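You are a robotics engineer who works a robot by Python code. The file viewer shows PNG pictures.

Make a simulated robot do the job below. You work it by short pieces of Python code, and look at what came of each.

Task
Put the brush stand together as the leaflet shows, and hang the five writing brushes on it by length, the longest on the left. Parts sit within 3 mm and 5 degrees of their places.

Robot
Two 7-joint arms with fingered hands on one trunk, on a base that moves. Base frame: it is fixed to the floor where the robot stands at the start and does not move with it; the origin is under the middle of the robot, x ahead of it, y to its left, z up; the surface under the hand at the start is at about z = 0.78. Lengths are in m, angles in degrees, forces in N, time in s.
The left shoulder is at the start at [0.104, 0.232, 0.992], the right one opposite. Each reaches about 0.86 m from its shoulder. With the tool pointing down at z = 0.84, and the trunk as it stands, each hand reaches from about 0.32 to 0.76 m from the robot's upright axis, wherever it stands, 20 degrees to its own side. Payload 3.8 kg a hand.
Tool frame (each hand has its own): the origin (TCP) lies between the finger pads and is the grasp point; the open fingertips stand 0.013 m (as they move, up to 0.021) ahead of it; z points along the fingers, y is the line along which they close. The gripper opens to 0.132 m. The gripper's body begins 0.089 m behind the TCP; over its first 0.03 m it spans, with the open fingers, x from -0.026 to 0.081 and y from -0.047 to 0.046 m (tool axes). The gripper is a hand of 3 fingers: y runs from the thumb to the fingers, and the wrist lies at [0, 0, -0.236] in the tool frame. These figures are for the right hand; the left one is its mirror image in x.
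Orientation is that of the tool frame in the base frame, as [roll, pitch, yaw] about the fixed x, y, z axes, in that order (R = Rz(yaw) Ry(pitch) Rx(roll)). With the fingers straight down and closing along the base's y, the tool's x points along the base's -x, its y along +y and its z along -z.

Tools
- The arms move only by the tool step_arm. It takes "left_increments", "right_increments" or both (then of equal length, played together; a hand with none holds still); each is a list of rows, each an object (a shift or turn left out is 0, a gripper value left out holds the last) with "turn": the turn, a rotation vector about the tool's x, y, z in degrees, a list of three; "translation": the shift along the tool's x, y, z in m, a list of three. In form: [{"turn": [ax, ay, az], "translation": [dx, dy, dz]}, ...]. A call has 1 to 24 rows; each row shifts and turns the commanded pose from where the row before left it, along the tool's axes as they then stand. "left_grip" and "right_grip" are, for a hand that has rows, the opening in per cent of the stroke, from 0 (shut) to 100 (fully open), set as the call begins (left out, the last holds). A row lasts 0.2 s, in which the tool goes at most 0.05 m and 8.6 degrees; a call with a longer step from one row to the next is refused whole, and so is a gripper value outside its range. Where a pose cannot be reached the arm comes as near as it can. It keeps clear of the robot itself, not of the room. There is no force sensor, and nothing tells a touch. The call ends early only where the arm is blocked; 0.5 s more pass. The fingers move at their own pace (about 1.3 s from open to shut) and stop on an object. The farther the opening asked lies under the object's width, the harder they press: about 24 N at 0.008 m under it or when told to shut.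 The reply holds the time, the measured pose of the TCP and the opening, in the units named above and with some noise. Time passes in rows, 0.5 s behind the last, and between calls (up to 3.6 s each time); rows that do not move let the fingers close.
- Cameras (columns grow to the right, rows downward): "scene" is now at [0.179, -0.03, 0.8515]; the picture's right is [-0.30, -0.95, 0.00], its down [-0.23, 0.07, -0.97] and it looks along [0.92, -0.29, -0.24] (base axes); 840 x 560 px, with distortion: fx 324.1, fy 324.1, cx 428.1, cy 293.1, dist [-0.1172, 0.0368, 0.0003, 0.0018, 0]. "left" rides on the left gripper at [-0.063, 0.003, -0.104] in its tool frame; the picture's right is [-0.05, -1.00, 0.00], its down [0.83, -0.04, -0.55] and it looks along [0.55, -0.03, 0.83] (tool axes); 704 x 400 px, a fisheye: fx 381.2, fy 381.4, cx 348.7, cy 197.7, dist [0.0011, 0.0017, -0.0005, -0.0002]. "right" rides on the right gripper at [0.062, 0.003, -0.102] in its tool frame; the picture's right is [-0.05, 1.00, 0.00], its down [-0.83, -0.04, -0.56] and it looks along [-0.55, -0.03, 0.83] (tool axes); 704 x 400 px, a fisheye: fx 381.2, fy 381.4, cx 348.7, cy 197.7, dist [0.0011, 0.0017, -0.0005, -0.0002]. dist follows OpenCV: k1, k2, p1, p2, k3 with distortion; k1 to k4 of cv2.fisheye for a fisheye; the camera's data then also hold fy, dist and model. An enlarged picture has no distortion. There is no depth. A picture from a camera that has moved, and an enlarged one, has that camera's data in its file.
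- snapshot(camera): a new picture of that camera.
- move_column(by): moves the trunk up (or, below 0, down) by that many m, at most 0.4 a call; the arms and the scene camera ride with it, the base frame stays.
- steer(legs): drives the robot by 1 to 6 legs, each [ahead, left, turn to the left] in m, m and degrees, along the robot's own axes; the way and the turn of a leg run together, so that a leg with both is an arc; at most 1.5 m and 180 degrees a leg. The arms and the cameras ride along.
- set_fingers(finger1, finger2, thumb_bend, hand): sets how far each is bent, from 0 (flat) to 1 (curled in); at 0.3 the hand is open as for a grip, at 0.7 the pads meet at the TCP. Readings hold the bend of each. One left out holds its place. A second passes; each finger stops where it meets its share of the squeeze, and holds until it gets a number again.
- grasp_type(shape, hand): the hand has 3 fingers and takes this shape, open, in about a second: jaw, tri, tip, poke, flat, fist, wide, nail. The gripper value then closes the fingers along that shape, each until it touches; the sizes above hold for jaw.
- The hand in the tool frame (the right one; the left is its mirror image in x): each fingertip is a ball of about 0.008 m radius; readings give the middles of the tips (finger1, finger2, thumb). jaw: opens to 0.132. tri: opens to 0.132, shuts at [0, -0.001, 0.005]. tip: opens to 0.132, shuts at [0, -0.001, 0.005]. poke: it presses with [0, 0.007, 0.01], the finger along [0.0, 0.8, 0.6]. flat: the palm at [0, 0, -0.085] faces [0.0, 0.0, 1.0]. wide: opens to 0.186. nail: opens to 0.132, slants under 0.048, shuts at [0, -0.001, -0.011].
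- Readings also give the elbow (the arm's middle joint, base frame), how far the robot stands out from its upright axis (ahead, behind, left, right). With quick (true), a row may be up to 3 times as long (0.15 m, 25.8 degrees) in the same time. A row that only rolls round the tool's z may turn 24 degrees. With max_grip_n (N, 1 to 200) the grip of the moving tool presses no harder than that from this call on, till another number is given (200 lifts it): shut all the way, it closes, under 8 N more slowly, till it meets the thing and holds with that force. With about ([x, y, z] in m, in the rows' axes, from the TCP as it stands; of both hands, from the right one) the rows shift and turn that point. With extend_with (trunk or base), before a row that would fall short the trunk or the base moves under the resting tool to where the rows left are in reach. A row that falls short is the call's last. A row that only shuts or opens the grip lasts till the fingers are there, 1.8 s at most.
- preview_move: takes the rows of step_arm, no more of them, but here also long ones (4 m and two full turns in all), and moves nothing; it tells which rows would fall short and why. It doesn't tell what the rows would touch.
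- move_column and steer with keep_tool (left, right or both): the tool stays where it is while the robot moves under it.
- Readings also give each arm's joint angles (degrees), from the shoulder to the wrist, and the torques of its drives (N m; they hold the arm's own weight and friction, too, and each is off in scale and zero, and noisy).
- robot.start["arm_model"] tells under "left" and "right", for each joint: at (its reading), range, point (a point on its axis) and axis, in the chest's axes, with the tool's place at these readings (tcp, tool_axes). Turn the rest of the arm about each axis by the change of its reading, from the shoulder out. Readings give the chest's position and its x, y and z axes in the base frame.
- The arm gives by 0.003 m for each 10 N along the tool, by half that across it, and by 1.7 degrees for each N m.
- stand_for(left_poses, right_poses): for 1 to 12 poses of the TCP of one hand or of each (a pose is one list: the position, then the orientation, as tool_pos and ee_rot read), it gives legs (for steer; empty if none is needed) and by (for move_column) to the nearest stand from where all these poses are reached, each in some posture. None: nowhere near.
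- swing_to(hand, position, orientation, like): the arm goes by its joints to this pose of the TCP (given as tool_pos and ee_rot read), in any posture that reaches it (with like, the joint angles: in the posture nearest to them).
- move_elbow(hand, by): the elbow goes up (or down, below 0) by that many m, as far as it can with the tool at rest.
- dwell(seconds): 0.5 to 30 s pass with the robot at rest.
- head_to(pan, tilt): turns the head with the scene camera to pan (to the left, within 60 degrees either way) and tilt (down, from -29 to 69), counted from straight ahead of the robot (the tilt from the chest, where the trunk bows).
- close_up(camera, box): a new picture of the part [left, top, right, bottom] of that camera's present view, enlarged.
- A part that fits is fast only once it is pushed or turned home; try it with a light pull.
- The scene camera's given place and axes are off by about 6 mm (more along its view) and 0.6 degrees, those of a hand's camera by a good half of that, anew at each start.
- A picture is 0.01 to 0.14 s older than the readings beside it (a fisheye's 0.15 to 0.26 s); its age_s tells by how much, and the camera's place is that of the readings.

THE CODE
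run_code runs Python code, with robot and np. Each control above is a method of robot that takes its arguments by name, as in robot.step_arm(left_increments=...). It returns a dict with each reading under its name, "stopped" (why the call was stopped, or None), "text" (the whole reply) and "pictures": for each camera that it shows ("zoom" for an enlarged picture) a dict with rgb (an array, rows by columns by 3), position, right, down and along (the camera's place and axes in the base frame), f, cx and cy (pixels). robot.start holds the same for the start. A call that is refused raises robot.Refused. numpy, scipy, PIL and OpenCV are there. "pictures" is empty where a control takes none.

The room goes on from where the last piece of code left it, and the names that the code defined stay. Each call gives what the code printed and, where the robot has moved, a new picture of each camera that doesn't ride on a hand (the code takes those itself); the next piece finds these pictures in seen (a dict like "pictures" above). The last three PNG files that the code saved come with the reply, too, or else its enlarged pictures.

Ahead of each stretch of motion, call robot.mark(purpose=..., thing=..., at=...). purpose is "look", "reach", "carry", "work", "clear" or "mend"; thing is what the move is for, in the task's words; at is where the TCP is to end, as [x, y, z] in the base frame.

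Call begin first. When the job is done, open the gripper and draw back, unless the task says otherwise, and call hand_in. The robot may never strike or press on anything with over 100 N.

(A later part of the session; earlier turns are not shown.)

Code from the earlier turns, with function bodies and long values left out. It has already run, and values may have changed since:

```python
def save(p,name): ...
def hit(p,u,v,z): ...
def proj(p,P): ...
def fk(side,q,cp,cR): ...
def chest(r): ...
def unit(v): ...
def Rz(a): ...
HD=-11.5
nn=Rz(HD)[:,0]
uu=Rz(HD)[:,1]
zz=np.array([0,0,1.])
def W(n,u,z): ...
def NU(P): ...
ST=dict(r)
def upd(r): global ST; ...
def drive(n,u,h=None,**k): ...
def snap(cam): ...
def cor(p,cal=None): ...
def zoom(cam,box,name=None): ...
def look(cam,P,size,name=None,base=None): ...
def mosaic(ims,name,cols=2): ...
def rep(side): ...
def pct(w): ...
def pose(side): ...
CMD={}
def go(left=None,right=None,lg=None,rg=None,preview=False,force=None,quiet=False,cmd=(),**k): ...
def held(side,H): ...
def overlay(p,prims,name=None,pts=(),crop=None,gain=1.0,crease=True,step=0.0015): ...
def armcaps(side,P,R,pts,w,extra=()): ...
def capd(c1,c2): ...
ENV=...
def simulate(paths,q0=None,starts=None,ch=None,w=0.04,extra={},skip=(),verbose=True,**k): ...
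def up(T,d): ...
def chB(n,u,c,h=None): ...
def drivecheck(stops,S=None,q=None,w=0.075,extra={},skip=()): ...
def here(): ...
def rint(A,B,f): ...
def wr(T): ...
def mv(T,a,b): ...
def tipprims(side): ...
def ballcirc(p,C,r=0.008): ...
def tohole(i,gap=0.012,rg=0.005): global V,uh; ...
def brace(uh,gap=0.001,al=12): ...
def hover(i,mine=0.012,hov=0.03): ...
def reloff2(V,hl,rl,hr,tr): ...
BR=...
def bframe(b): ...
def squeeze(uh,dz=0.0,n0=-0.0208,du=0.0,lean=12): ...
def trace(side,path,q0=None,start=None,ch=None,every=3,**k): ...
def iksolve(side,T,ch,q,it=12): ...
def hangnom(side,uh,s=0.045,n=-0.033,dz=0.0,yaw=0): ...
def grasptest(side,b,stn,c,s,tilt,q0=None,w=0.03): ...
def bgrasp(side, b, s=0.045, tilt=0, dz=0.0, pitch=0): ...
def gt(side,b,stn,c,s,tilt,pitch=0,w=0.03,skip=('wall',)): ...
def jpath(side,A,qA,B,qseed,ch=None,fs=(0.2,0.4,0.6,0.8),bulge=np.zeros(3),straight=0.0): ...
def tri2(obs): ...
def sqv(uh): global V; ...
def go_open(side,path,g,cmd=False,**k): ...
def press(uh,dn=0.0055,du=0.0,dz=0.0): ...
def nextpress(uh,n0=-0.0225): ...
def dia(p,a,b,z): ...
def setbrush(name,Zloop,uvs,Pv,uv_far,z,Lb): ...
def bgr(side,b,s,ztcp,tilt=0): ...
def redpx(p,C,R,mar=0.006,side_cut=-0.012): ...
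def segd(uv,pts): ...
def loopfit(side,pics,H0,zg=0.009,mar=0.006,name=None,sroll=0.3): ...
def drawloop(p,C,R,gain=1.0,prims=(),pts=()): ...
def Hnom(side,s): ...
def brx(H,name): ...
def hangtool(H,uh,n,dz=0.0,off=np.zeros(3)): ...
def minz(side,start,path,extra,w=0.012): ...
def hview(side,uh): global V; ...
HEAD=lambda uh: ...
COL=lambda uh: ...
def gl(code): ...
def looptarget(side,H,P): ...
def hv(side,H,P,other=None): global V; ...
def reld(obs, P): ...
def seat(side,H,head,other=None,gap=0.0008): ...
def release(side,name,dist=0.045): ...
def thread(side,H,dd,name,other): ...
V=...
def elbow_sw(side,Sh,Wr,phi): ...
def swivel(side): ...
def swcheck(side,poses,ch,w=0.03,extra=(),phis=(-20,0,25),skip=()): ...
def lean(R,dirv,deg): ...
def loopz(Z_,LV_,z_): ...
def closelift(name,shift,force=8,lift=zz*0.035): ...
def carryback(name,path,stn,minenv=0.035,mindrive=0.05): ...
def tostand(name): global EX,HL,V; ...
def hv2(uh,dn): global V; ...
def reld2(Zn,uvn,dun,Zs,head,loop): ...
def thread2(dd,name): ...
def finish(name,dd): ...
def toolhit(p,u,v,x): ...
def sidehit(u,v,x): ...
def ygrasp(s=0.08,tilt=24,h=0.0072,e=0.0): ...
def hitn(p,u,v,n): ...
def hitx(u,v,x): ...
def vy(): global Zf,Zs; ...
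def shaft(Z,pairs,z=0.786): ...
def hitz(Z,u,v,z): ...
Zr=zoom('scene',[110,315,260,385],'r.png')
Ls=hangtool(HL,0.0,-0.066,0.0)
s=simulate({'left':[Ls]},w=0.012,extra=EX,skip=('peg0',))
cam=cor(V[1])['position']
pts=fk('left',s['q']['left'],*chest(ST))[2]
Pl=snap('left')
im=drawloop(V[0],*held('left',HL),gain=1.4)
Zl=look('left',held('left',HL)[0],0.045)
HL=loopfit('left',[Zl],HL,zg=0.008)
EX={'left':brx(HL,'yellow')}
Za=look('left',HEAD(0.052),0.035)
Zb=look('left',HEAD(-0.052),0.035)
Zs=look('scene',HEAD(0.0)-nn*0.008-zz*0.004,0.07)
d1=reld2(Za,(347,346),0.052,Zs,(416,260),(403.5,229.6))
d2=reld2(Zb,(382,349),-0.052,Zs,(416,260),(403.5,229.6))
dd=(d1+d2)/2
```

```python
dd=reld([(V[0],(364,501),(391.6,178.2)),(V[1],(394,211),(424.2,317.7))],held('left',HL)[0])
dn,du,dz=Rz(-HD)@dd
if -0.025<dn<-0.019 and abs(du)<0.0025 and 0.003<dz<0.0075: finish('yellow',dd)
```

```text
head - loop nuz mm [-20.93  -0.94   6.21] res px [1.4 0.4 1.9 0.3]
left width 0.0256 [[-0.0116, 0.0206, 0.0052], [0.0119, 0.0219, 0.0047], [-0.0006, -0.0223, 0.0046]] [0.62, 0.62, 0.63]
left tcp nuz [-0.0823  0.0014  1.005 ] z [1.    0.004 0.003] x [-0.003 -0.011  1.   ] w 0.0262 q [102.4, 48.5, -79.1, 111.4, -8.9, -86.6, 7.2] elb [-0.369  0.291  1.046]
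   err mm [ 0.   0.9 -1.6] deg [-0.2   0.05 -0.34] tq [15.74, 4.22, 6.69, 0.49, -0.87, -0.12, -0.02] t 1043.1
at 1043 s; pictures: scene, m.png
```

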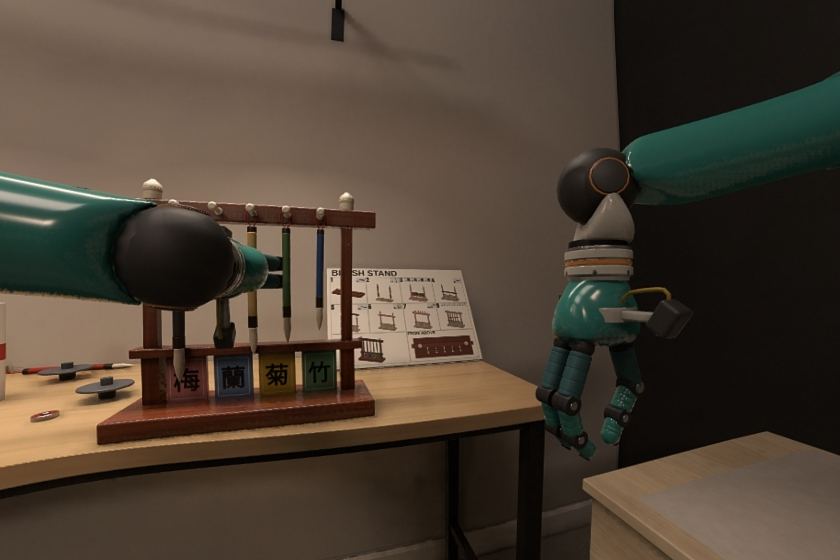

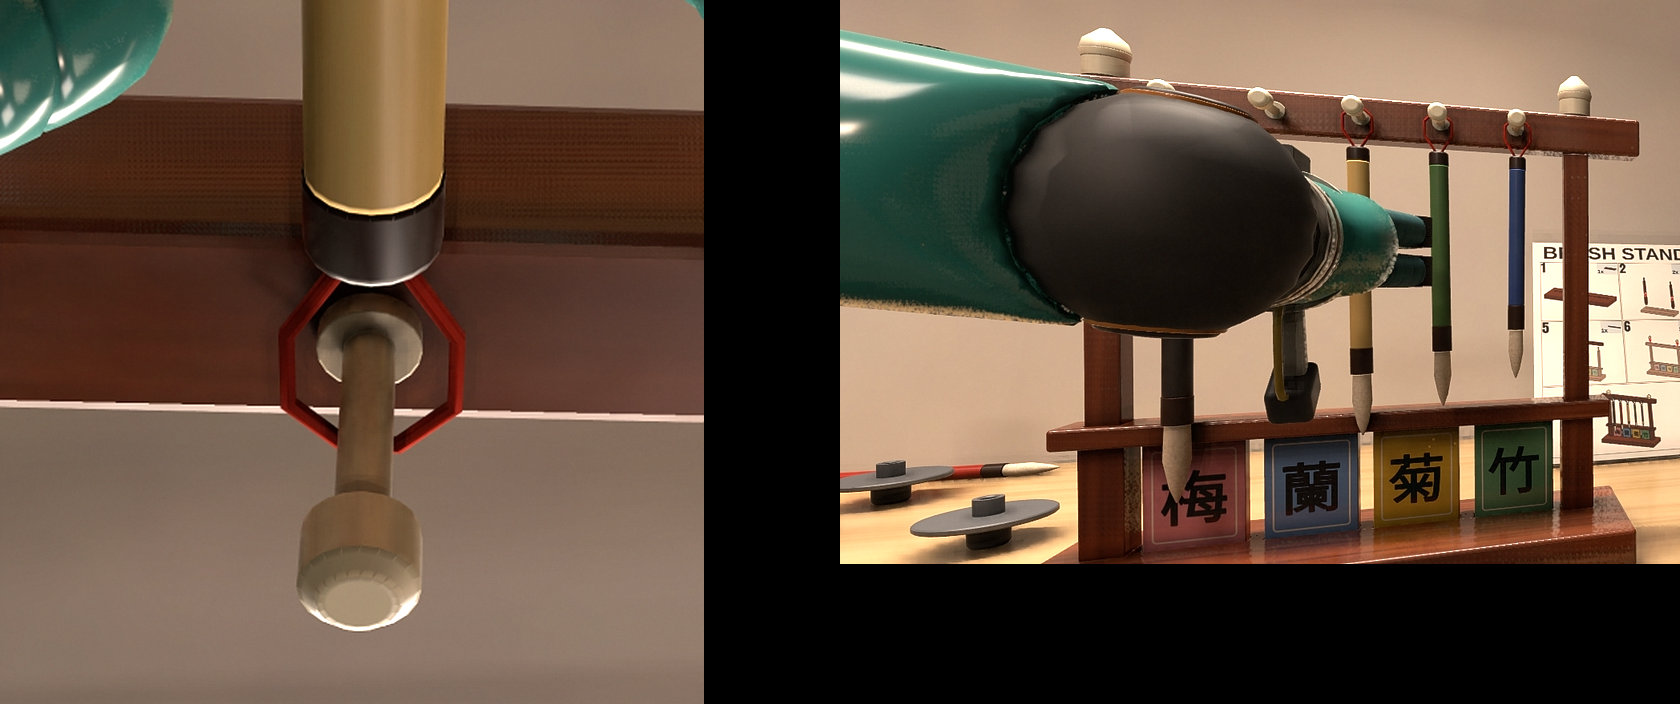

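```python
print('red from last zoom: tip',NU(hit(cor(Zr),793,244,0.7865)).round(4),'butt',NU(hit(cor(Zr),150,273,0.7865)).round(4),[NU(p).round(4) for p in BR['red']])
Gr=bgr('left','red',0.075,0.795,3); print(NU(Gr[0]).round(4),(Rz(-HD)@Gr[1]).round(2))
Lc=CMD['left']; q0=ST['left_joint angles']; R0=bgrasp('left','red')[1]
for stn in [(-0.355,0.40,HD-40),(-0.35,0.42,HD-35),(-0.36,0.36,HD-38)]:
  for Tr in [(W(0.29,0.47,1.03),lean(R0,unit(nn*0.95-uu*0.3),25)),(W(0.30,0.42,1.03),lean(R0,unit(nn*0.95-uu*0.3),25))]:
    print('==',stn,NU(Tr[0]).round(3))
    Lr=mv(Tr,stn,here()); a=(Lc[0]-nn*0.035+uu*0.03,Lc[1])
    pl=[a]+jpath('left',a,q0,Lr,[95,110,-58,110,90,-80,50],straight=0.8)
    s=simulate({'left':pl},w=0.024)
    drivecheck([stn],S={'left':Lr,'right':pose('right')},q=s['q'],w={'left':0.024,'right':0.075})
    ch=chB(stn[0],stn[1],0.1,stn[2])
    s2=simulate({'left':[(W(0.37,0.50,0.92),rint(Tr[1],Gr[1],0.7)),up(Gr,0.045),Gr]},q0=s['q'],starts={'left':Tr,'right':mv(pose('right'),here(),stn)},ch=ch,w=0.02,skip=['wall']+[k for k in ENV if k.startswith('disc2')])
  swcheck('left',[Gr,up(Gr,0.05)],ch,w=0.02,phis=(-30,-15,0,20),skip=['wall']+[k for k in ENV if k.startswith('disc2')])
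```

```text
red from last zoom: tip [0.4125 0.3673 0.7865] butt [0.4251 0.5885 0.7865] [array([0.408 , 0.364 , 0.7865]), array([0.424 , 0.585 , 0.7865])]
[0.4184 0.5102 0.795 ] [[ 0.07  1.    0.05]
 [ 1.   -0.07 -0.  ]
 [ 0.    0.05 -1.  ]]
== (-0.355, 0.4, np.float64(-51.030302582477596)) [0.29 0.47 1.03]
left from [101.  54. -79. 121.  -9. -91.   7.] to [ 98. 122. -55. 118.  98. -80.  63.] 0.0002
n 21 ikerr 0.0002 env (np.float64(0.05), 'left', 'f1tip', 'hung_yellow', 0) self (np.float64(0.265), 'fore1', 'palm', 0) margin {'left': (12, 4)} {'left': ([87.0, 124.0, -46.0, 118.0, 100.0, -77.0, 62.0], [-0.68, 0.47, 1.21])}
drive [[0.226, 0.583, -40.03]] (np.float64(0.028), 'left:thtip', 'roll', 1, 25)
n 9 ikerr 0.0002 env (np.float64(0.054), 'left', 'thc', 'roll', 1) self (np.float64(0.349), 'upper', 'upper', 0) margin {'left': (32, 2)} {'left': ([73.0, 85.0, -60.0, 63.0, 95.0, -78.0, 32.0], [0.15, 0.66, 1.08])}
== (-0.355, 0.4, np.float64(-51.030302582477596)) [0.3  0.42 1.03]
left from [101.  54. -79. 121.  -9. -91.   7.] to [100. 111. -53. 115.  93. -87.  69.] 0.0
n 20 ikerr 0.0 env (np.float64(0.051), 'left', 'f1tip', 'hung_yellow', 0) self (np.float64(0.265), 'fore1', 'palm', 0) margin {'left': (16, 4)} {'left': ([83.0, 111.0, -36.0, 114.0, 94.0, -86.0, 69.0], [-0.62, 0.48, 1.18])}
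drive [[0.226, 0.583, -40.03]] (np.float64(0.041), 'left:thtip', 'roll', 1, 24)
n 9 ikerr 0.0002 env (np.float64(0.061), 'left', 'thc', 'roll', 1) self (np.float64(0.349), 'upper', 'upper', 0) margin {'left': (29, 6)} {'left': ([69.0, 84.0, -53.0, 63.0, 92.0, -80.0, 32.0], [0.15, 0.66, 1.07])}
{-30: (0.039, 'fore2', 'roll', 0), -15: (0.057, 'fore2', 'roll', 0), 0: (0.071, 'fore2', 'roll', 0), 20: (0.086, 'fore2', 'roll', 0)}
== (-0.35, 0.42, np.float64(-46.030302582477596)) [0.29 0.47 1.03]
left from [101.  54. -79. 121.  -9. -91.   7.] to [101. 108. -52. 116.  93. -87.  68.] 0.0
n 20 ikerr 0.0 env (np.float64(0.05), 'left', 'f1tip', 'hung_yellow', 0) self (np.float64(0.265), 'fore1', 'palm', 0) margin {'left': (16, 4)} {'left': ([84.0, 106.0, -34.0, 115.0, 93.0, -89.0, 68.0], [-0.6, 0.48, 1.17])}
drive [[0.249, 0.59, -35.03]] (np.float64(0.029), 'left:thtip', 'roll', 1, 25)
n 9 ikerr 0.0002 env (np.float64(0.054), 'left', 'thc', 'roll', 1) self (np.float64(0.349), 'upper', 'upper', 0) margin {'left': (24, 6)} {'left': ([76.0, 73.0, -50.0, 58.0, 83.0, -85.0, 33.0], [0.15, 0.67, 1.05])}
== (-0.35, 0.42, np.float64(-46.030302582477596)) [0.3  0.42 1.03]
left from [101.  54. -79. 121.  -9. -91.   7.] to [104.  97. -52. 111.  88. -92.  72.] 0.0
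n 20 ikerr 0.0001 env (np.float64(0.05), 'left', 'f1tip', 'hung_yellow', 0) self (np.float64(0.265), 'fore1', 'palm', 0) margin {'left': (14, 6)} {'left': ([88.0, 92.0, -32.0, 111.0, 84.0, -99.0, 72.0], [-0.53, 0.46, 1.13])}
drive [[0.249, 0.59, -35.03]] (np.float64(0.05), 'left:thtip', 'roll', 1, 24)
n 9 ikerr 0.0002 env (np.float64(0.061), 'left', 'thc', 'roll', 1) self (np.float64(0.349), 'upper', 'upper', 0) margin {'left': (19, 6)} {'left': ([75.0, 72.0, -48.0, 58.0, 82.0, -86.0, 33.0], [0.15, 0.67, 1.04])}
{-30: (0.046, 'fore2', 'roll', 0), -15: (0.062, 'fore2', 'roll', 0), 0: (0.074, 'fore2', 'roll', 0), 20: (0.087, 'fore2', 'roll', 0)}
== (-0.36, 0.36, np.float64(-49.030302582477596)) [0.29 0.47 1.03]
left from [101.  54. -79. 121.  -9. -91.   7.] to [ 97. 125. -57. 116. 100. -77.  57.] 0.0002
n 21 ikerr 0.0002 env (np.float64(0.05), 'left', 'f1tip', 'hung_yellow', 0) self (np.float64(0.265), 'fore1', 'palm', 0) margin {'left': (12, 4)} {'left': ([89.0, 126.0, -51.0, 116.0, 102.0, -75.0, 56.0], [-0.69, 0.47, 1.21])}
drive [[0.244, 0.537, -38.03]] (np.float64(0.028), 'left:thtip', 'roll', 1, 25)
n 9 ikerr 0.0002 env (np.float64(0.054), 'left', 'thc', 'roll', 1) self (np.float64(0.349), 'upper', 'upper', 2) margin {'left': (29, 2)} {'left': ([76.0, 85.0, -64.0, 59.0, 98.0, -77.0, 26.0], [0.14, 0.63, 1.08])}
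== (-0.36, 0.36, np.float64(-49.030302582477596)) [0.3  0.42 1.03]
left from [101.  54. -79. 121.  -9. -91.   7.] to [ 99. 114. -54. 114.  95. -83.  63.] 0.0
n 20 ikerr 0.0 env (np.float64(0.051), 'left', 'f1tip', 'hung_yellow', 0) self (np.float64(0.265), 'fore1', 'palm', 0) margin {'left': (15, 4)} {'left': ([85.0, 115.0, -41.0, 113.0, 96.0, -82.0, 63.0], [-0.64, 0.48, 1.19])}
drive [[0.244, 0.537, -38.03]] (np.float64(0.04), 'left:thtip', 'roll', 1, 24)
n 9 ikerr 0.0002 env (np.float64(0.061), 'left', 'thc', 'roll', 1) self (np.float64(0.349), 'upper', 'upper', 0) margin {'left': (32, 6)} {'left': ([72.0, 84.0, -57.0, 59.0, 94.0, -79.0, 26.0], [0.14, 0.63, 1.07])}
{-30: (0.025, 'fore2', 'roll', 0), -15: (0.043, 'fore2', 'roll', 0), 0: (0.059, 'fore2', 'roll', 0), 20: (0.074, 'fore2', 'roll', 0)}
at 1043 s; pictures: none, as the robot has not moved
```

```python
for stn in [(-0.355,0.40,HD-42),(-0.35,0.40,HD-46)]:
  for Tr in [(W(0.32,0.36,1.03),lean(R0,unit(nn*0.95-uu*0.3),28)),(W(0.33,0.39,1.05),lean(R0,unit(nn*0.95-uu*0.3),32)),(W(0.33,0.34,1.02),lean(Rz(-25)@R0,unit(nn*0.9-uu*0.4),28))]:
    print('==',stn,NU(Tr[0]).round(3))
    Lr=mv(Tr,stn,here()); a=(Lc[0]-nn*0.035+uu*0.03,Lc[1])
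    pl=[a]+jpath('left',a,q0,Lr,[95,110,-58,110,90,-80,50],straight=0.8)
    s=simulate({'left':pl},w=0.024)
    drivecheck([stn],S={'left':Lr,'right':pose('right')},q=s['q'],w={'left':0.024,'right':0.075})
    ch=chB(stn[0],stn[1],0.1,stn[2])
    s2=simulate({'left':[(W(0.385,0.47,0.92),rint(Tr[1],Gr[1],0.7)),up(Gr,0.045),Gr]},q0=s['q'],starts={'left':Tr,'right':mv(pose('right'),here(),stn)},ch=ch,w=0.02,skip=['wall']+[k for k in ENV if k.startswith('disc2')])
```

```text
== (-0.355, 0.4, np.float64(-53.030302582477596)) [0.32 0.36 1.03]
left from [101.  54. -79. 121.  -9. -91.   7.] to [101. 103. -53. 111.  86. -89.  74.] 0.0
n 20 ikerr 0.0002 env (np.float64(0.051), 'left', 'f1tip', 'hung_yellow', 0) self (np.float64(0.265), 'fore1', 'palm', 0) margin {'left': (16, 6)} {'left': ([84.0, 99.0, -32.0, 110.0, 84.0, -93.0, 73.0], [-0.57, 0.48, 1.14])}
drive [[0.216, 0.588, -42.03]] (np.float64(0.067), 'left:f2tip', 'roll', 1, 20)
n 9 ikerr 0.0002 env (np.float64(0.075), 'left', 'fore2', 'roll', 8) self (np.float64(0.349), 'upper', 'upper', 0) margin {'left': (24, 6)} {'left': ([63.0, 86.0, -46.0, 64.0, 91.0, -80.0, 32.0], [0.15, 0.66, 1.07])}
== (-0.355, 0.4, np.float64(-53.030302582477596)) [0.33 0.39 1.05]
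left from [101.  54. -79. 121.  -9. -91.   7.] to [100. 109. -52. 113.  86. -85.  71.] 0.0
n 20 ikerr 0.0002 env (np.float64(0.051), 'left', 'f1tip', 'hung_yellow', 0) self (np.float64(0.265), 'fore1', 'palm', 0) margin {'left': (16, 4)} {'left': ([83.0, 109.0, -35.0, 112.0, 87.0, -85.0, 70.0], [-0.61, 0.48, 1.17])}
drive [[0.216, 0.588, -42.03]] (np.float64(0.064), 'left:thtip', 'roll', 1, 22)
n 9 ikerr 0.0002 env (np.float64(0.078), 'left', 'fore2', 'roll', 8) self (np.float64(0.349), 'upper', 'upper', 0) margin {'left': (30, 6)} {'left': ([66.0, 87.0, -52.0, 65.0, 94.0, -78.0, 32.0], [0.15, 0.66, 1.07])}
== (-0.355, 0.4, np.float64(-53.030302582477596)) [0.33 0.34 1.02]
left from [101.  54. -79. 121.  -9. -91.   7.] to [100. 100. -53. 109.  86. -85.  49.] 0.0001
n 18 ikerr 0.0002 env (np.float64(0.05), 'left', 'f1tip', 'hung_yellow', 0) self (np.float64(0.265), 'fore1', 'palm', 0) margin {'left': (19, 4)} {'left': ([88.0, 98.0, -39.0, 108.0, 84.0, -89.0, 48.0], [-0.56, 0.47, 1.14])}
drive [[0.216, 0.588, -42.03]] (np.float64(0.071), 'left:thtip', 'roll', 1, 21)
n 10 ikerr 0.0002 env (np.float64(0.078), 'left', 'fore2', 'roll', 9) self (np.float64(0.349), 'upper', 'upper', 1) margin {'left': (28, 6)} {'left': ([66.0, 87.0, -53.0, 65.0, 94.0, -78.0, 32.0], [0.15, 0.66, 1.08])}
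== (-0.35, 0.4, np.float64(-57.030302582477596)) [0.32 0.36 1.03]
left from [101.  54. -79. 121.  -9. -91.   7.] to [ 99. 111. -53. 115.  89. -86.  74.] 0.0
n 21 ikerr 0.0002 env (np.float64(0.05), 'left', 'f1tip', 'hung_yellow', 0) self (np.float64(0.265), 'fore1', 'palm', 0) margin {'left': (16, 4)} {'left': ([82.0, 111.0, -36.0, 114.0, 90.0, -86.0, 74.0], [-0.62, 0.48, 1.18])}
drive [[0.201, 0.599, -46.03]] (np.float64(0.059), 'left:f2tip', 'roll', 1, 20)
n 9 ikerr 0.0001 env (np.float64(0.085), 'left', 'thc', 'roll', 2) self (np.float64(0.349), 'upper', 'upper', 0) margin {'left': (31, 6)} {'left': ([61.0, 96.0, -56.0, 70.0, 102.0, -72.0, 33.0], [0.16, 0.66, 1.1])}
== (-0.35, 0.4, np.float64(-57.030302582477596)) [0.33 0.39 1.05]
left from [101.  54. -79. 121.  -9. -91.   7.] to [ 99. 118. -53. 116.  89. -82.  71.] 0.0
n 20 ikerr 0.0002 env (np.float64(0.051), 'left', 'f1tip', 'hung_yellow', 0) self (np.float64(0.265), 'fore1', 'palm', 0) margin {'left': (14, 4)} {'left': ([85.0, 120.0, -42.0, 116.0, 92.0, -79.0, 71.0], [-0.66, 0.47, 1.2])}
drive [[0.201, 0.599, -46.03]] (np.float64(0.058), 'left:thtip', 'roll', 1, 22)
n 9 ikerr 0.0001 env (np.float64(0.085), 'left', 'thc', 'roll', 2) self (np.float64(0.349), 'upper', 'upper', 0) margin {'left': (33, 2)} {'left': ([66.0, 96.0, -63.0, 70.0, 104.0, -71.0, 33.0], [0.16, 0.66, 1.11])}
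== (-0.35, 0.4, np.float64(-57.030302582477596)) [0.33 0.34 1.02]
left from [101.  54. -79. 121.  -9. -91.   7.] to [ 98. 109. -55. 112.  88. -82.  49.] 0.0
n 18 ikerr 0.0 env (np.float64(0.051), 'left', 'f1tip', 'hung_yellow', 0) self (np.float64(0.265), 'fore1', 'palm', 0) margin {'left': (17, 4)} {'left': ([87.0, 109.0, -43.0, 112.0, 89.0, -83.0, 49.0], [-0.61, 0.48, 1.17])}
drive [[0.201, 0.599, -46.03]] (np.float64(0.06), 'left:thtip', 'roll', 1, 21)
n 10 ikerr 0.0002 env (np.float64(0.087), 'left', 'thc', 'roll', 3) self (np.float64(0.349), 'upper', 'upper', 0) margin {'left': (33, 6)} {'left': ([65.0, 96.0, -62.0, 70.0, 103.0, -71.0, 33.0], [0.16, 0.66, 1.11])}
at 1043 s; pictures: none, as the robot has not moved
```

```python
stn=(-0.355,0.40,HD-43); Tr=(W(0.33,0.335,1.03),lean(Rz(-30)@R0,unit(nn*0.9-uu*0.4),28))
robot.mark(purpose='reach',thing='red brush',at=Gr[0].tolist())
Lc=CMD['left']; Lr=mv(Tr,stn,here()); a=(Lc[0]-nn*0.035+uu*0.02,Lc[1])
pl=[a]+jpath('left',a,ST['left_joint angles'],Lr,[95,110,-58,110,90,-80,45],straight=0.8)
s=simulate({'left':pl},w=0.026)
legs,wst=drivecheck([stn],S={'left':Lr,'right':pose('right')},q=s['q'],w={'left':0.024,'right':0.075})
if s['env'][0]>0.04 and wst[0]>0.06:
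    e=go(left=pl,lg=pct(0.021),v=0.035,w=6.5)
    legs,wst=drivecheck([stn],w={'left':0.024,'right':0.075})
    if e<0.007 and wst[0]>0.055:
        drive(*stn); upd(robot.head_to(pan=50.0,tilt=8.0)); rep('left'); print(swivel('left'))
        Pl=snap('left'); save(Pl,'l.png')
```

```text
left from [101.  52. -79. 120.  -9. -92.   7.] to [101. 101. -53. 108.  86. -87.  43.] 0.0001
n 17 ikerr 0.0 env (np.float64(0.054), 'left', 'f1tip', 'hung_yellow', 0) self (np.float64(0.261), 'fore1', 'palm', 0) margin {'left': (18, 6)} {'left': ([89.0, 99.0, -39.0, 107.0, 85.0, -90.0, 43.0], [-0.56, 0.47, 1.15])}
drive [[0.211, 0.59, -43.03]] (np.float64(0.076), 'left:thtip', 'roll', 1, 21)
left tcp nuz [-0.2163  0.3579  1.0307] z [ 0.444  0.152 -0.883] x [-0.177  0.981  0.08 ] w 0.0206 q [86.2, 98.6, -34.7, 108.0, 84.4, -90.9, 43.6] elb [-0.56   0.471  1.145]
   err mm [-3.3 -1.3  0.7] deg [-0.14 -0.06  0.16] tq [8.09, 7.82, 6.15, -1.36, -0.34, 0.31, -0.03] t 1047.5
drive [[0.211, 0.59, -43.03]] (np.float64(0.077), 'left:thtip', 'roll', 1, 21)
base [-0.3493  0.3954] -54.2
left tcp nuz [0.326  0.3261 1.03  ] z [ 0.428 -0.193 -0.883] x [0.547 0.833 0.083] w 0.0206 q [86.2, 98.4, -34.7, 107.9, 84.2, -91.0, 43.5] elb [0.158 0.648 1.145]
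(np.float64(-6.0), np.float64(0.003))
at 1055 s; pictures: scene, l.png
```

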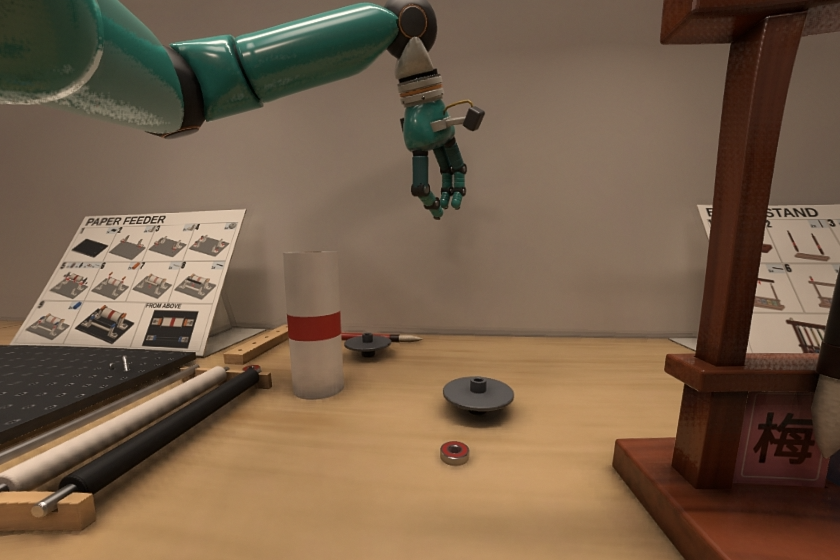

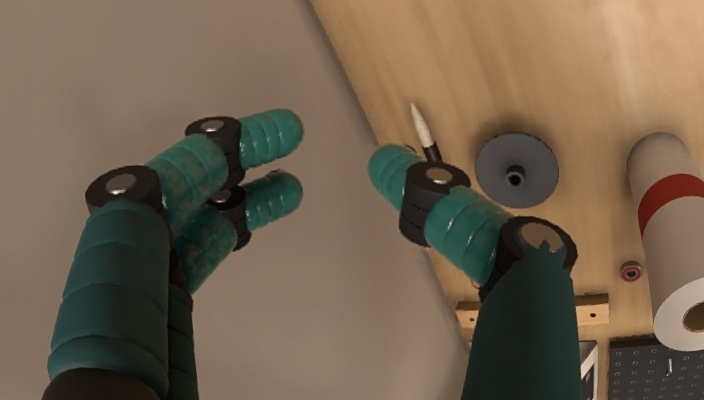

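```python
print('tip',NU(hit(cor(Pl),412,103,0.7865)).round(4),'disc',NU(hit(cor(Pl),516,170,0.801)).round(4),'roll top',NU(hit(cor(Pl),703,316,0.955)).round(4),'wall',NU(hit(cor(Pl),311,2,0.779)).round(4),NU(hit(cor(Pl),378,140,0.779)).round(4))
BR['red']=(W(0.411,0.366,0.7865),W(0.4248,0.587,0.7865))
Gr=bgr('left','red',0.075,0.7952,2)
T0=pose('left'); pl=[(W(0.385,0.46,0.92),rint(T0[1],Gr[1],0.7)),up(Gr,0.045)]
s=simulate({'left':pl},w=0.021,skip=['wall']); print(simulate({'left':pl},w=0.021,verbose=False)['env'])
swcheck('left',[Gr,up(Gr,0.05)],chest(ST),w=0.02,phis=(-30,-15,0,20),skip=['wall']+[k for k in ENV if k.startswith('disc2')])
if s['env'][0]>0.03:
    go(left=pl,v=0.03); print(swivel('left'))
    Pl2=snap('left'); Zl=look('left',BR['red'][1]+unit(BR['red'][1]-BR['red'][0])*0.014,0.05)
    mosaic([overlay(Pl2,[],gain=1.3),overlay(Zl,[],gain=1.3)],'m.png',2)
```

```text
tip [0.4118 0.3656 0.7865] disc [0.3351 0.4537 0.801 ] roll top [0.1987 0.4975 0.955 ] wall [0.4629 0.2285 0.779 ] [0.4724 0.3921 0.779 ]
n 9 ikerr 0.0 env (np.float64(0.05), 'left', 'thtip', 'disc2_0', 8) self (np.float64(0.349), 'upper', 'upper', 0) margin {'left': (26, 6)} {'left': ([66.0, 98.0, -49.0, 70.0, 101.0, -81.0, 32.0], [0.15, 0.66, 1.11])}
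(np.float64(-0.0), 'left', 'f2c', 'wall', 8)
{-30: (0.04, 'fore2', 'roll', 0), -15: (0.059, 'fore2', 'roll', 0), 0: (0.075, 'fore2', 'roll', 0), 20: (0.091, 'fore2', 'roll', 0)}
left tcp nuz [0.4195 0.5111 0.8401] z [ 0.032 -0.007 -0.999] x [ 0.069  0.998 -0.005] w 0.0206 q [64.7, 97.9, -46.0, 70.0, 100.2, -81.5, 31.9] elb [0.154 0.665 1.104]
   err mm [-0.5 -1.  -0.1] deg [-0.25  0.17 -0.38] tq [7.41, 14.19, 5.71, -0.86, -0.08, 0.11, 0.04] t 1057.4
(np.float64(13.0), np.float64(0.004))
at 1057 s; pictures: scene, m.png
```

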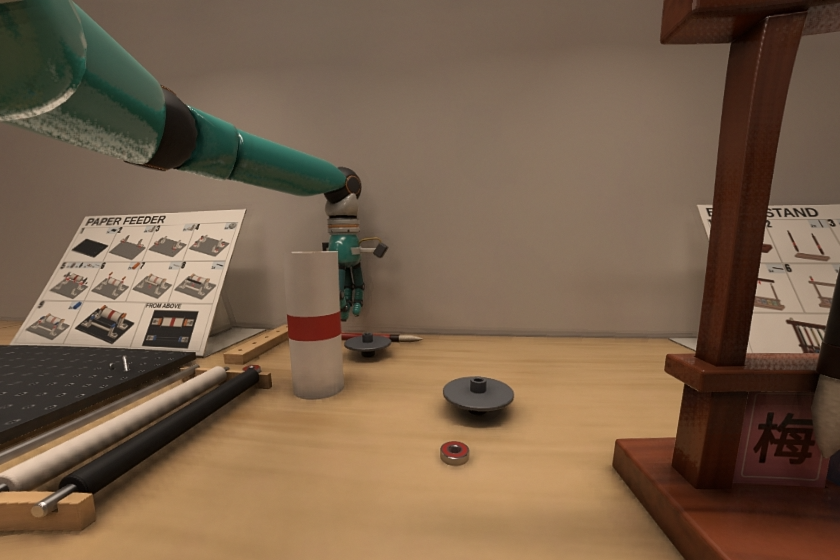

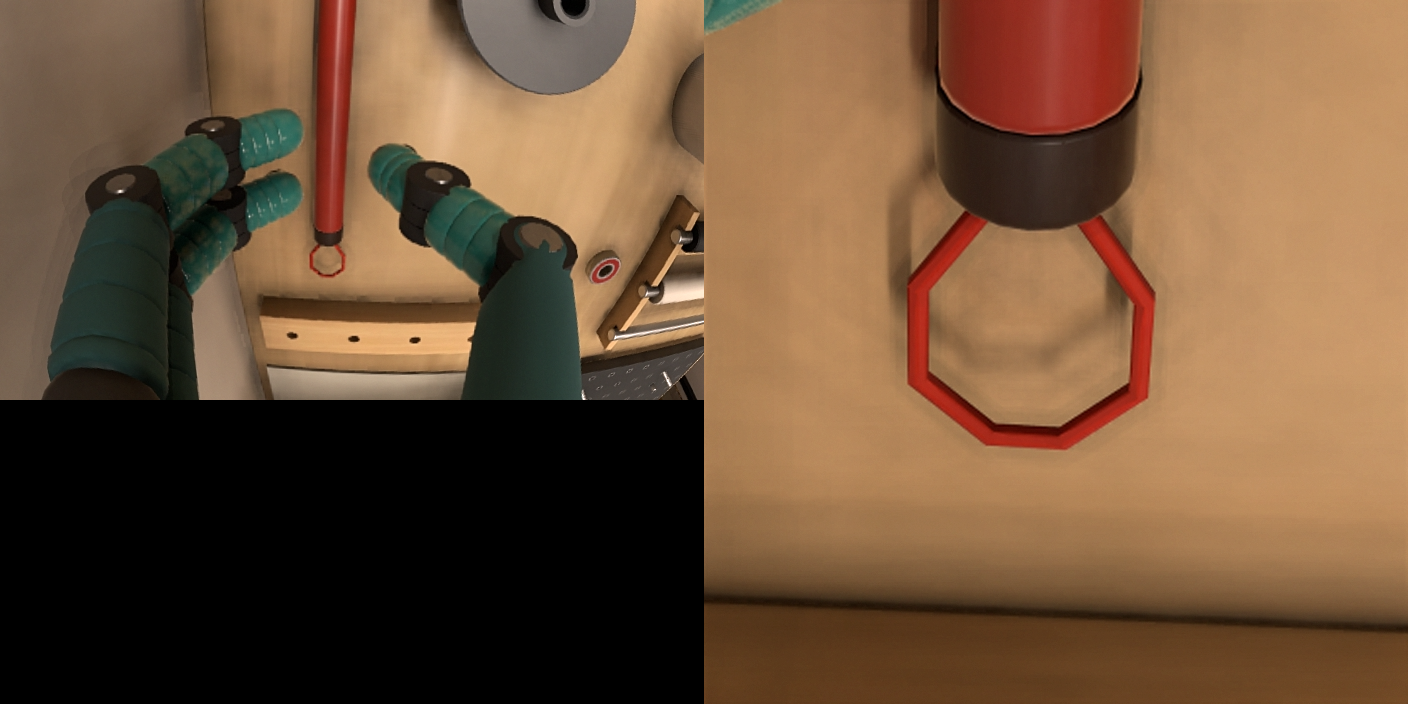

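```python
LV=[(918-704,288),(918-704,379),(992-704,436),(1063-704,438),(1138-704,392),(1144-704,297)]
loopz(Zl,LV,0.7865)
Ze=zoom('left',[190,0,390,200]); Zs=zoom('scene',[325,295,400,350])
mosaic([overlay(Ze,[],gain=1.4),overlay(Zs,[ballcirc(Zs,c) for c in tipprims('left')],gain=2.0)],'m.png',2)
print('wall',[NU(hit(cor(Pl2),*p,0.779)).round(4) for p in [(204,3),(211,100),(240,290)]],ST['left_fingertips'])
```

```text
[[-15.95, -9.07], [-5.94, -9.13], [0.11, -2.97], [-0.11, 2.97], [-5.86, 9.02], [-16.34, 9.07]] [0.4289 0.6117 0.7865] width 18.15 z for 17.95 0.7882
wall [array([0.478 , 0.4599, 0.779 ]), array([0.4808, 0.5063, 0.779 ]), array([0.489 , 0.6352, 0.779 ])] [[-0.0117, 0.0181, 0.0048], [0.0113, 0.0178, 0.0046], [0.0005, -0.0193, 0.0037]]
at 1057 s; pictures: m.png
```

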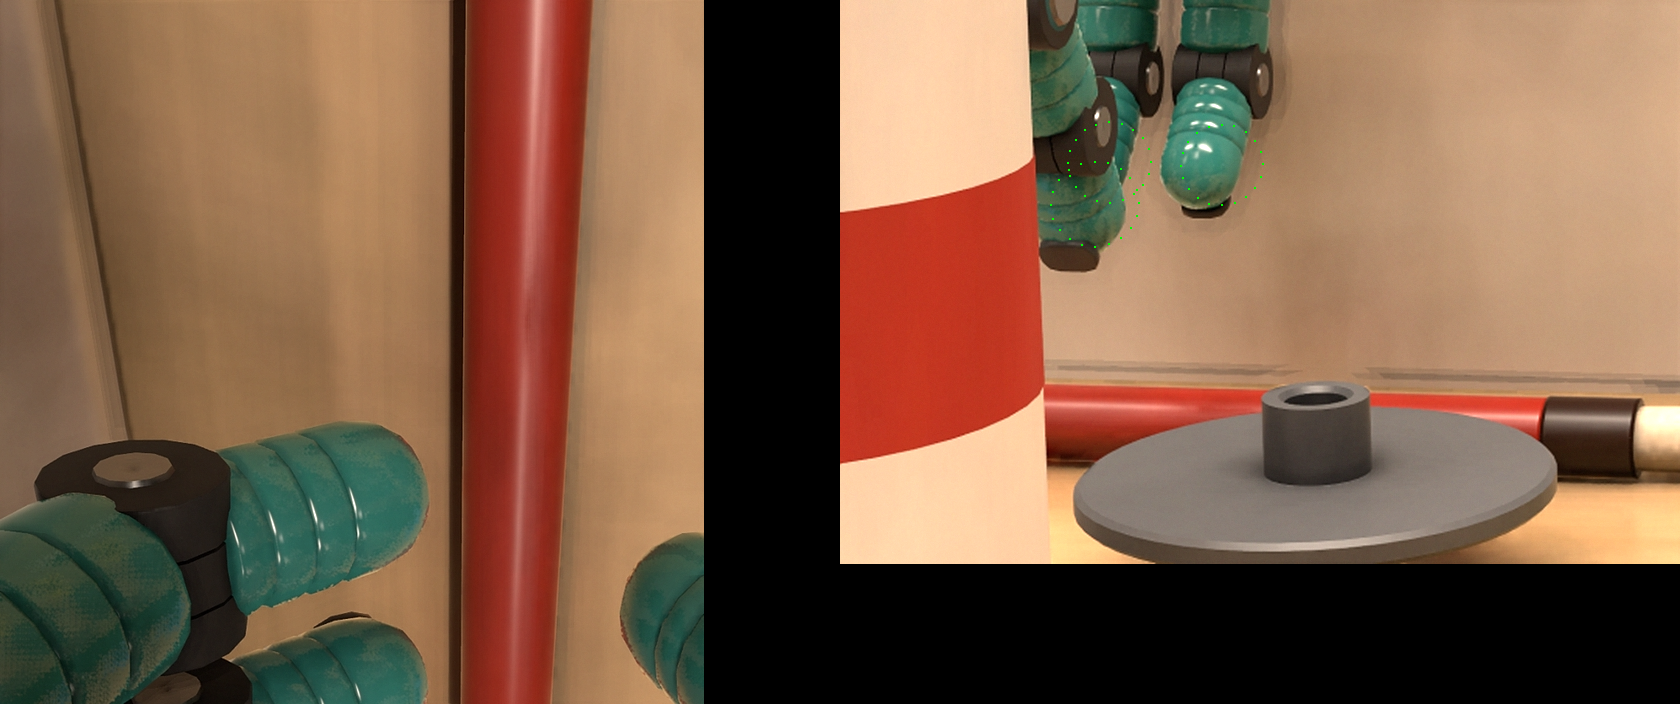

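```python
Sx=shaft(Ze,[((466,10),(591,10)),((463,690),(552,690))],0.7865); P,R=pose('left')
E_=hit(cor(Zl),*np.mean([LV[2],LV[3]],0),0.7865); Ed=[hit(cor(Ze),*p,0.779) for p in [(62,10),(129,430)]]; print('edge',[NU(p).round(4) for p in Ed])
bt=[R.T@(X-P) for X in Sx+[E_]]; print((np.array(bt)*1e3).round(1))
print('pads',[(hitz(Ze,u,v,0.005)*1e3).round(1) for u,v in [(430,490),(426,690),(620,615)]])
tp=[NU(p) for p in tipprims('left')]
n1=NU(hitn(Zs,1205-840,218,tp[0][0]-0.001)); nt=NU(hitn(Zs,1070-840,271,tp[2][0]+0.001)); a1=NU(hitn(Zs,1060-840,423,0.4205)); a2=NU(hitn(Zs,1590-840,437,0.414))
print('f1 nail',n1.round(4),'thumb nail',nt.round(4),'axis',a1.round(4),a2.round(4),np.round(tp,4))
print('knuckle n',NU(P+R@np.array([0.012,0.0425,-0.0447]))[0]+0.0105)
```

```text
centre [0.4185 0.4592 0.7865] dia 0.0148
centre [0.4249 0.5554 0.7865] dia 0.0147
edge [array([0.4775, 0.4588, 0.779 ]), array([0.4813, 0.5135, 0.779 ])]
[[-51.6   0.8  53.9]
 [ 44.8   0.6  53.4]
 [101.2   0.8  53.2]]
pads [array([-11.3,   8.3,   5. ]), array([13.2,  9. ,  5. ]), array([  2.3, -12.3,   5. ])]
f1 nail [0.4359 0.5017 0.8253] thumb nail [0.4014 0.5185 0.8226] axis [0.4205 0.5277 0.7874] [0.414  0.4221 0.7876] [[0.4369 0.4982 0.8359]
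 [0.4382 0.5212 0.836 ]
 [0.4004 0.5129 0.8358]]
knuckle n 0.47178001566397826
at 1057 s; pictures: none, as the robot has not moved
```

```python
Lc=CMD['left']; sh=R@np.array([0,0.0007+0.0019,0.0428])
Tn=(Lc[0]+sh,Lc[1]); print(NU(Tn[0]).round(4))
robot.mark(purpose='reach',thing='red brush',at=Tn[0].tolist())
go(left=[(Lc[0]+R@np.array([0,0.0026,0.025]),Lc[1]),Tn],cmd=True,v=0.009)
Zf=zoom('left',[205,70,485,350]); Zs=zoom('scene',[330,310,390,350])
mosaic([overlay(Zf,[],gain=1.5),overlay(Zs,[],gain=2.0)],'m.png',2)
```

```text
[0.4239 0.5117 0.7975]
left tcp nuz [0.4248 0.5123 0.7993] z [ 0.032 -0.005 -0.999] x [ 0.068  0.998 -0.003] w 0.0206 q [62.0, 94.5, -46.8, 67.8, 98.9, -77.4, 31.2] elb [0.159 0.654 1.088]
   err mm [0.8 0.7 1.8] deg [-0.16  0.15 -0.3 ] tq [7.5, 13.72, 5.55, -0.8, 0.02, 0.13, -0.01] t 1059.1
at 1059 s; pictures: scene, m.png
```

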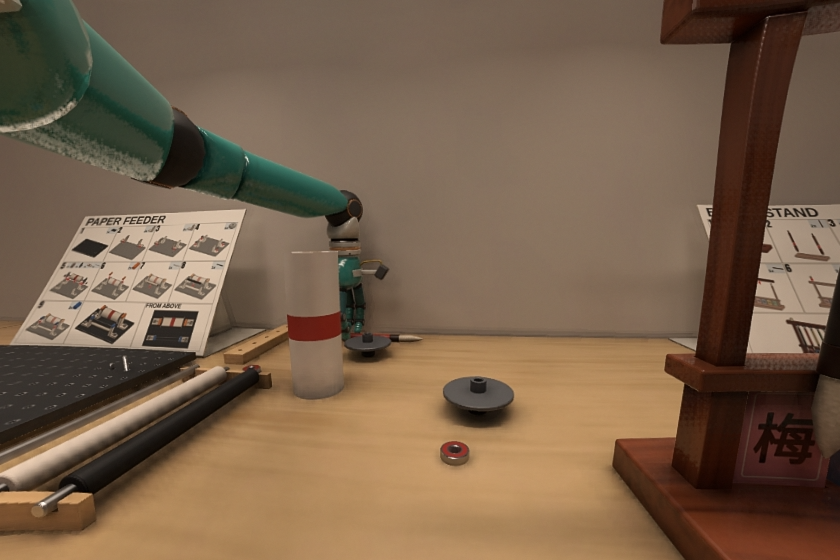

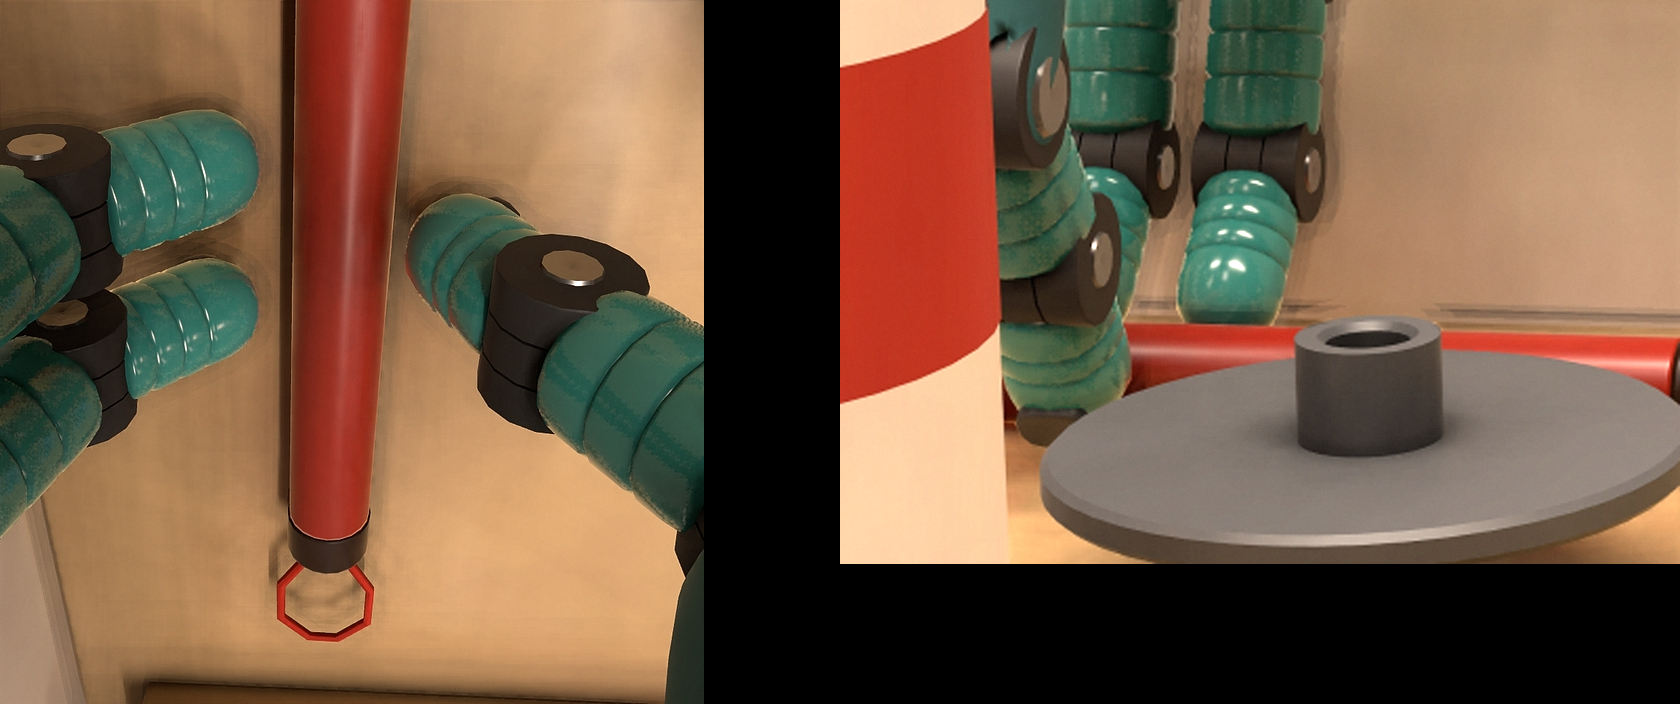

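```python
Sx=shaft(Zf,[((297,10),(409,10)),((291,505),(370,505))],0.7865); P,R=pose('left'); print([(R.T@(X-P)*1e3).round(1) for X in Sx])
tp=[NU(p) for p in tipprims('left')]
nt=NU(hitn(Zs,1045-840,446,tp[2][0]-0.004)); top=NU(hitn(Zs,1150-840,324,0.4215+0.002)); print(nt.round(4),top.round(4),'gap',nt[2]-(top[2]+0.0003-0.0148))
Zl=look('left',held('left',Hnom('left',0.075))[0],0.045); im=overlay(Zl,[],gain=1.3); im.save('m.png')
```

```text
centre [0.42   0.4826 0.7865] dia 0.0147
centre [0.426  0.5736 0.7865] dia 0.015
[array([-30. ,  -3.1,  12.8]), array([61.3, -3.3, 12.5])]
[0.4017 0.5188 0.782 ] [0.4235 0.5095 0.7938] gap 0.002739315407342402
at 1059 s; pictures: m.png
```

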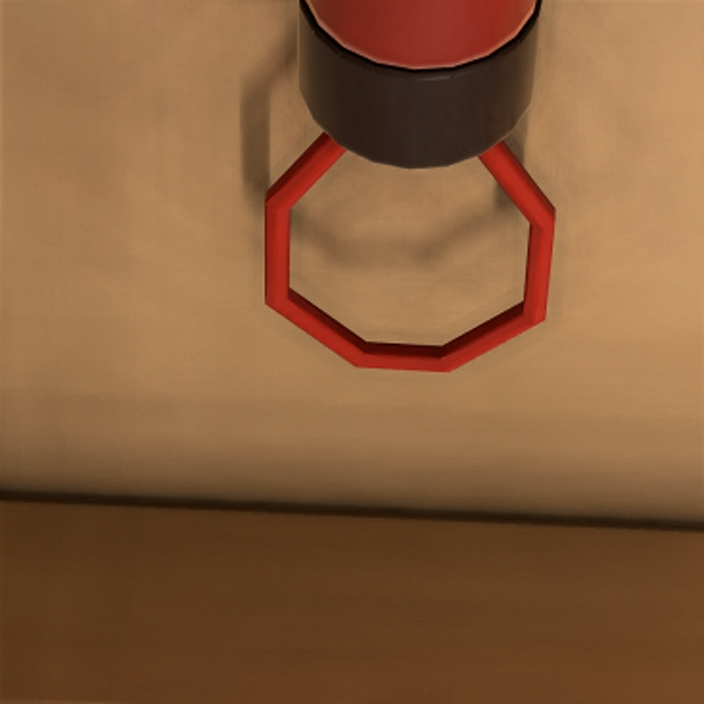

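```python
Lc=CMD['left']; closelift('red',-zz*0.0021-Lc[1][:,1]*0.0013,force=8,lift=zz*0.04-nn*0.008)
def masked(Z,H):
    Z2=dict(Z); im=Z['rgb'].copy(); Cc,Rr=held('left',H); v=proj(cor(Z),[Cc-Rr[:,0]*0.0165])[0][1]; im[:int(max(0,v))]=(150,150,150); Z2['rgb']=im; return Z2
H0=Hnom('left',0.073); Zl=look('left',held('left',H0)[0],0.045); HL=loopfit('left',[masked(Zl,H0)],H0,zg=0.008); EX={'left':brx(HL,'red')}
Zf=zoom('left',[205,70,485,350]); mosaic([drawloop(Zl,*held('left',HL),gain=1.4),overlay(Zf,[],gain=1.6)],'m.png',2)
```

```text
left width 0.0096 [[-0.0114, 0.0139, 0.0045], [0.0117, 0.0145, 0.0055], [0.0001, -0.0125, 0.0046]] [0.67, 0.67, 0.67]
left tcp nuz [0.4158 0.5126 0.8363] z [ 0.035 -0.005 -0.999] x [ 0.065  0.998 -0.003] w 0.0095 q [64.1, 98.4, -47.6, 71.6, 100.8, -79.7, 32.8] elb [0.155 0.663 1.109]
   err mm [1.1 0.9 0.9] deg [-0.16  0.01 -0.18] tq [7.35, 14.02, 5.91, -0.96, 0.07, 0.05, 0.03] t 1062.6
[[-0.0114, 0.0139, 0.0045], [0.0116, 0.0127, 0.0051], [0.0001, -0.0125, 0.0046]]
left n [511] loop in tool mm [87.79 -2.    6.57] axis y,z deg [-1.05 -0.84] roll deg 2.8 rms 1.11 [-0.4 -0.1 -0.5  0.2]
at 1063 s; pictures: scene, m.png
```

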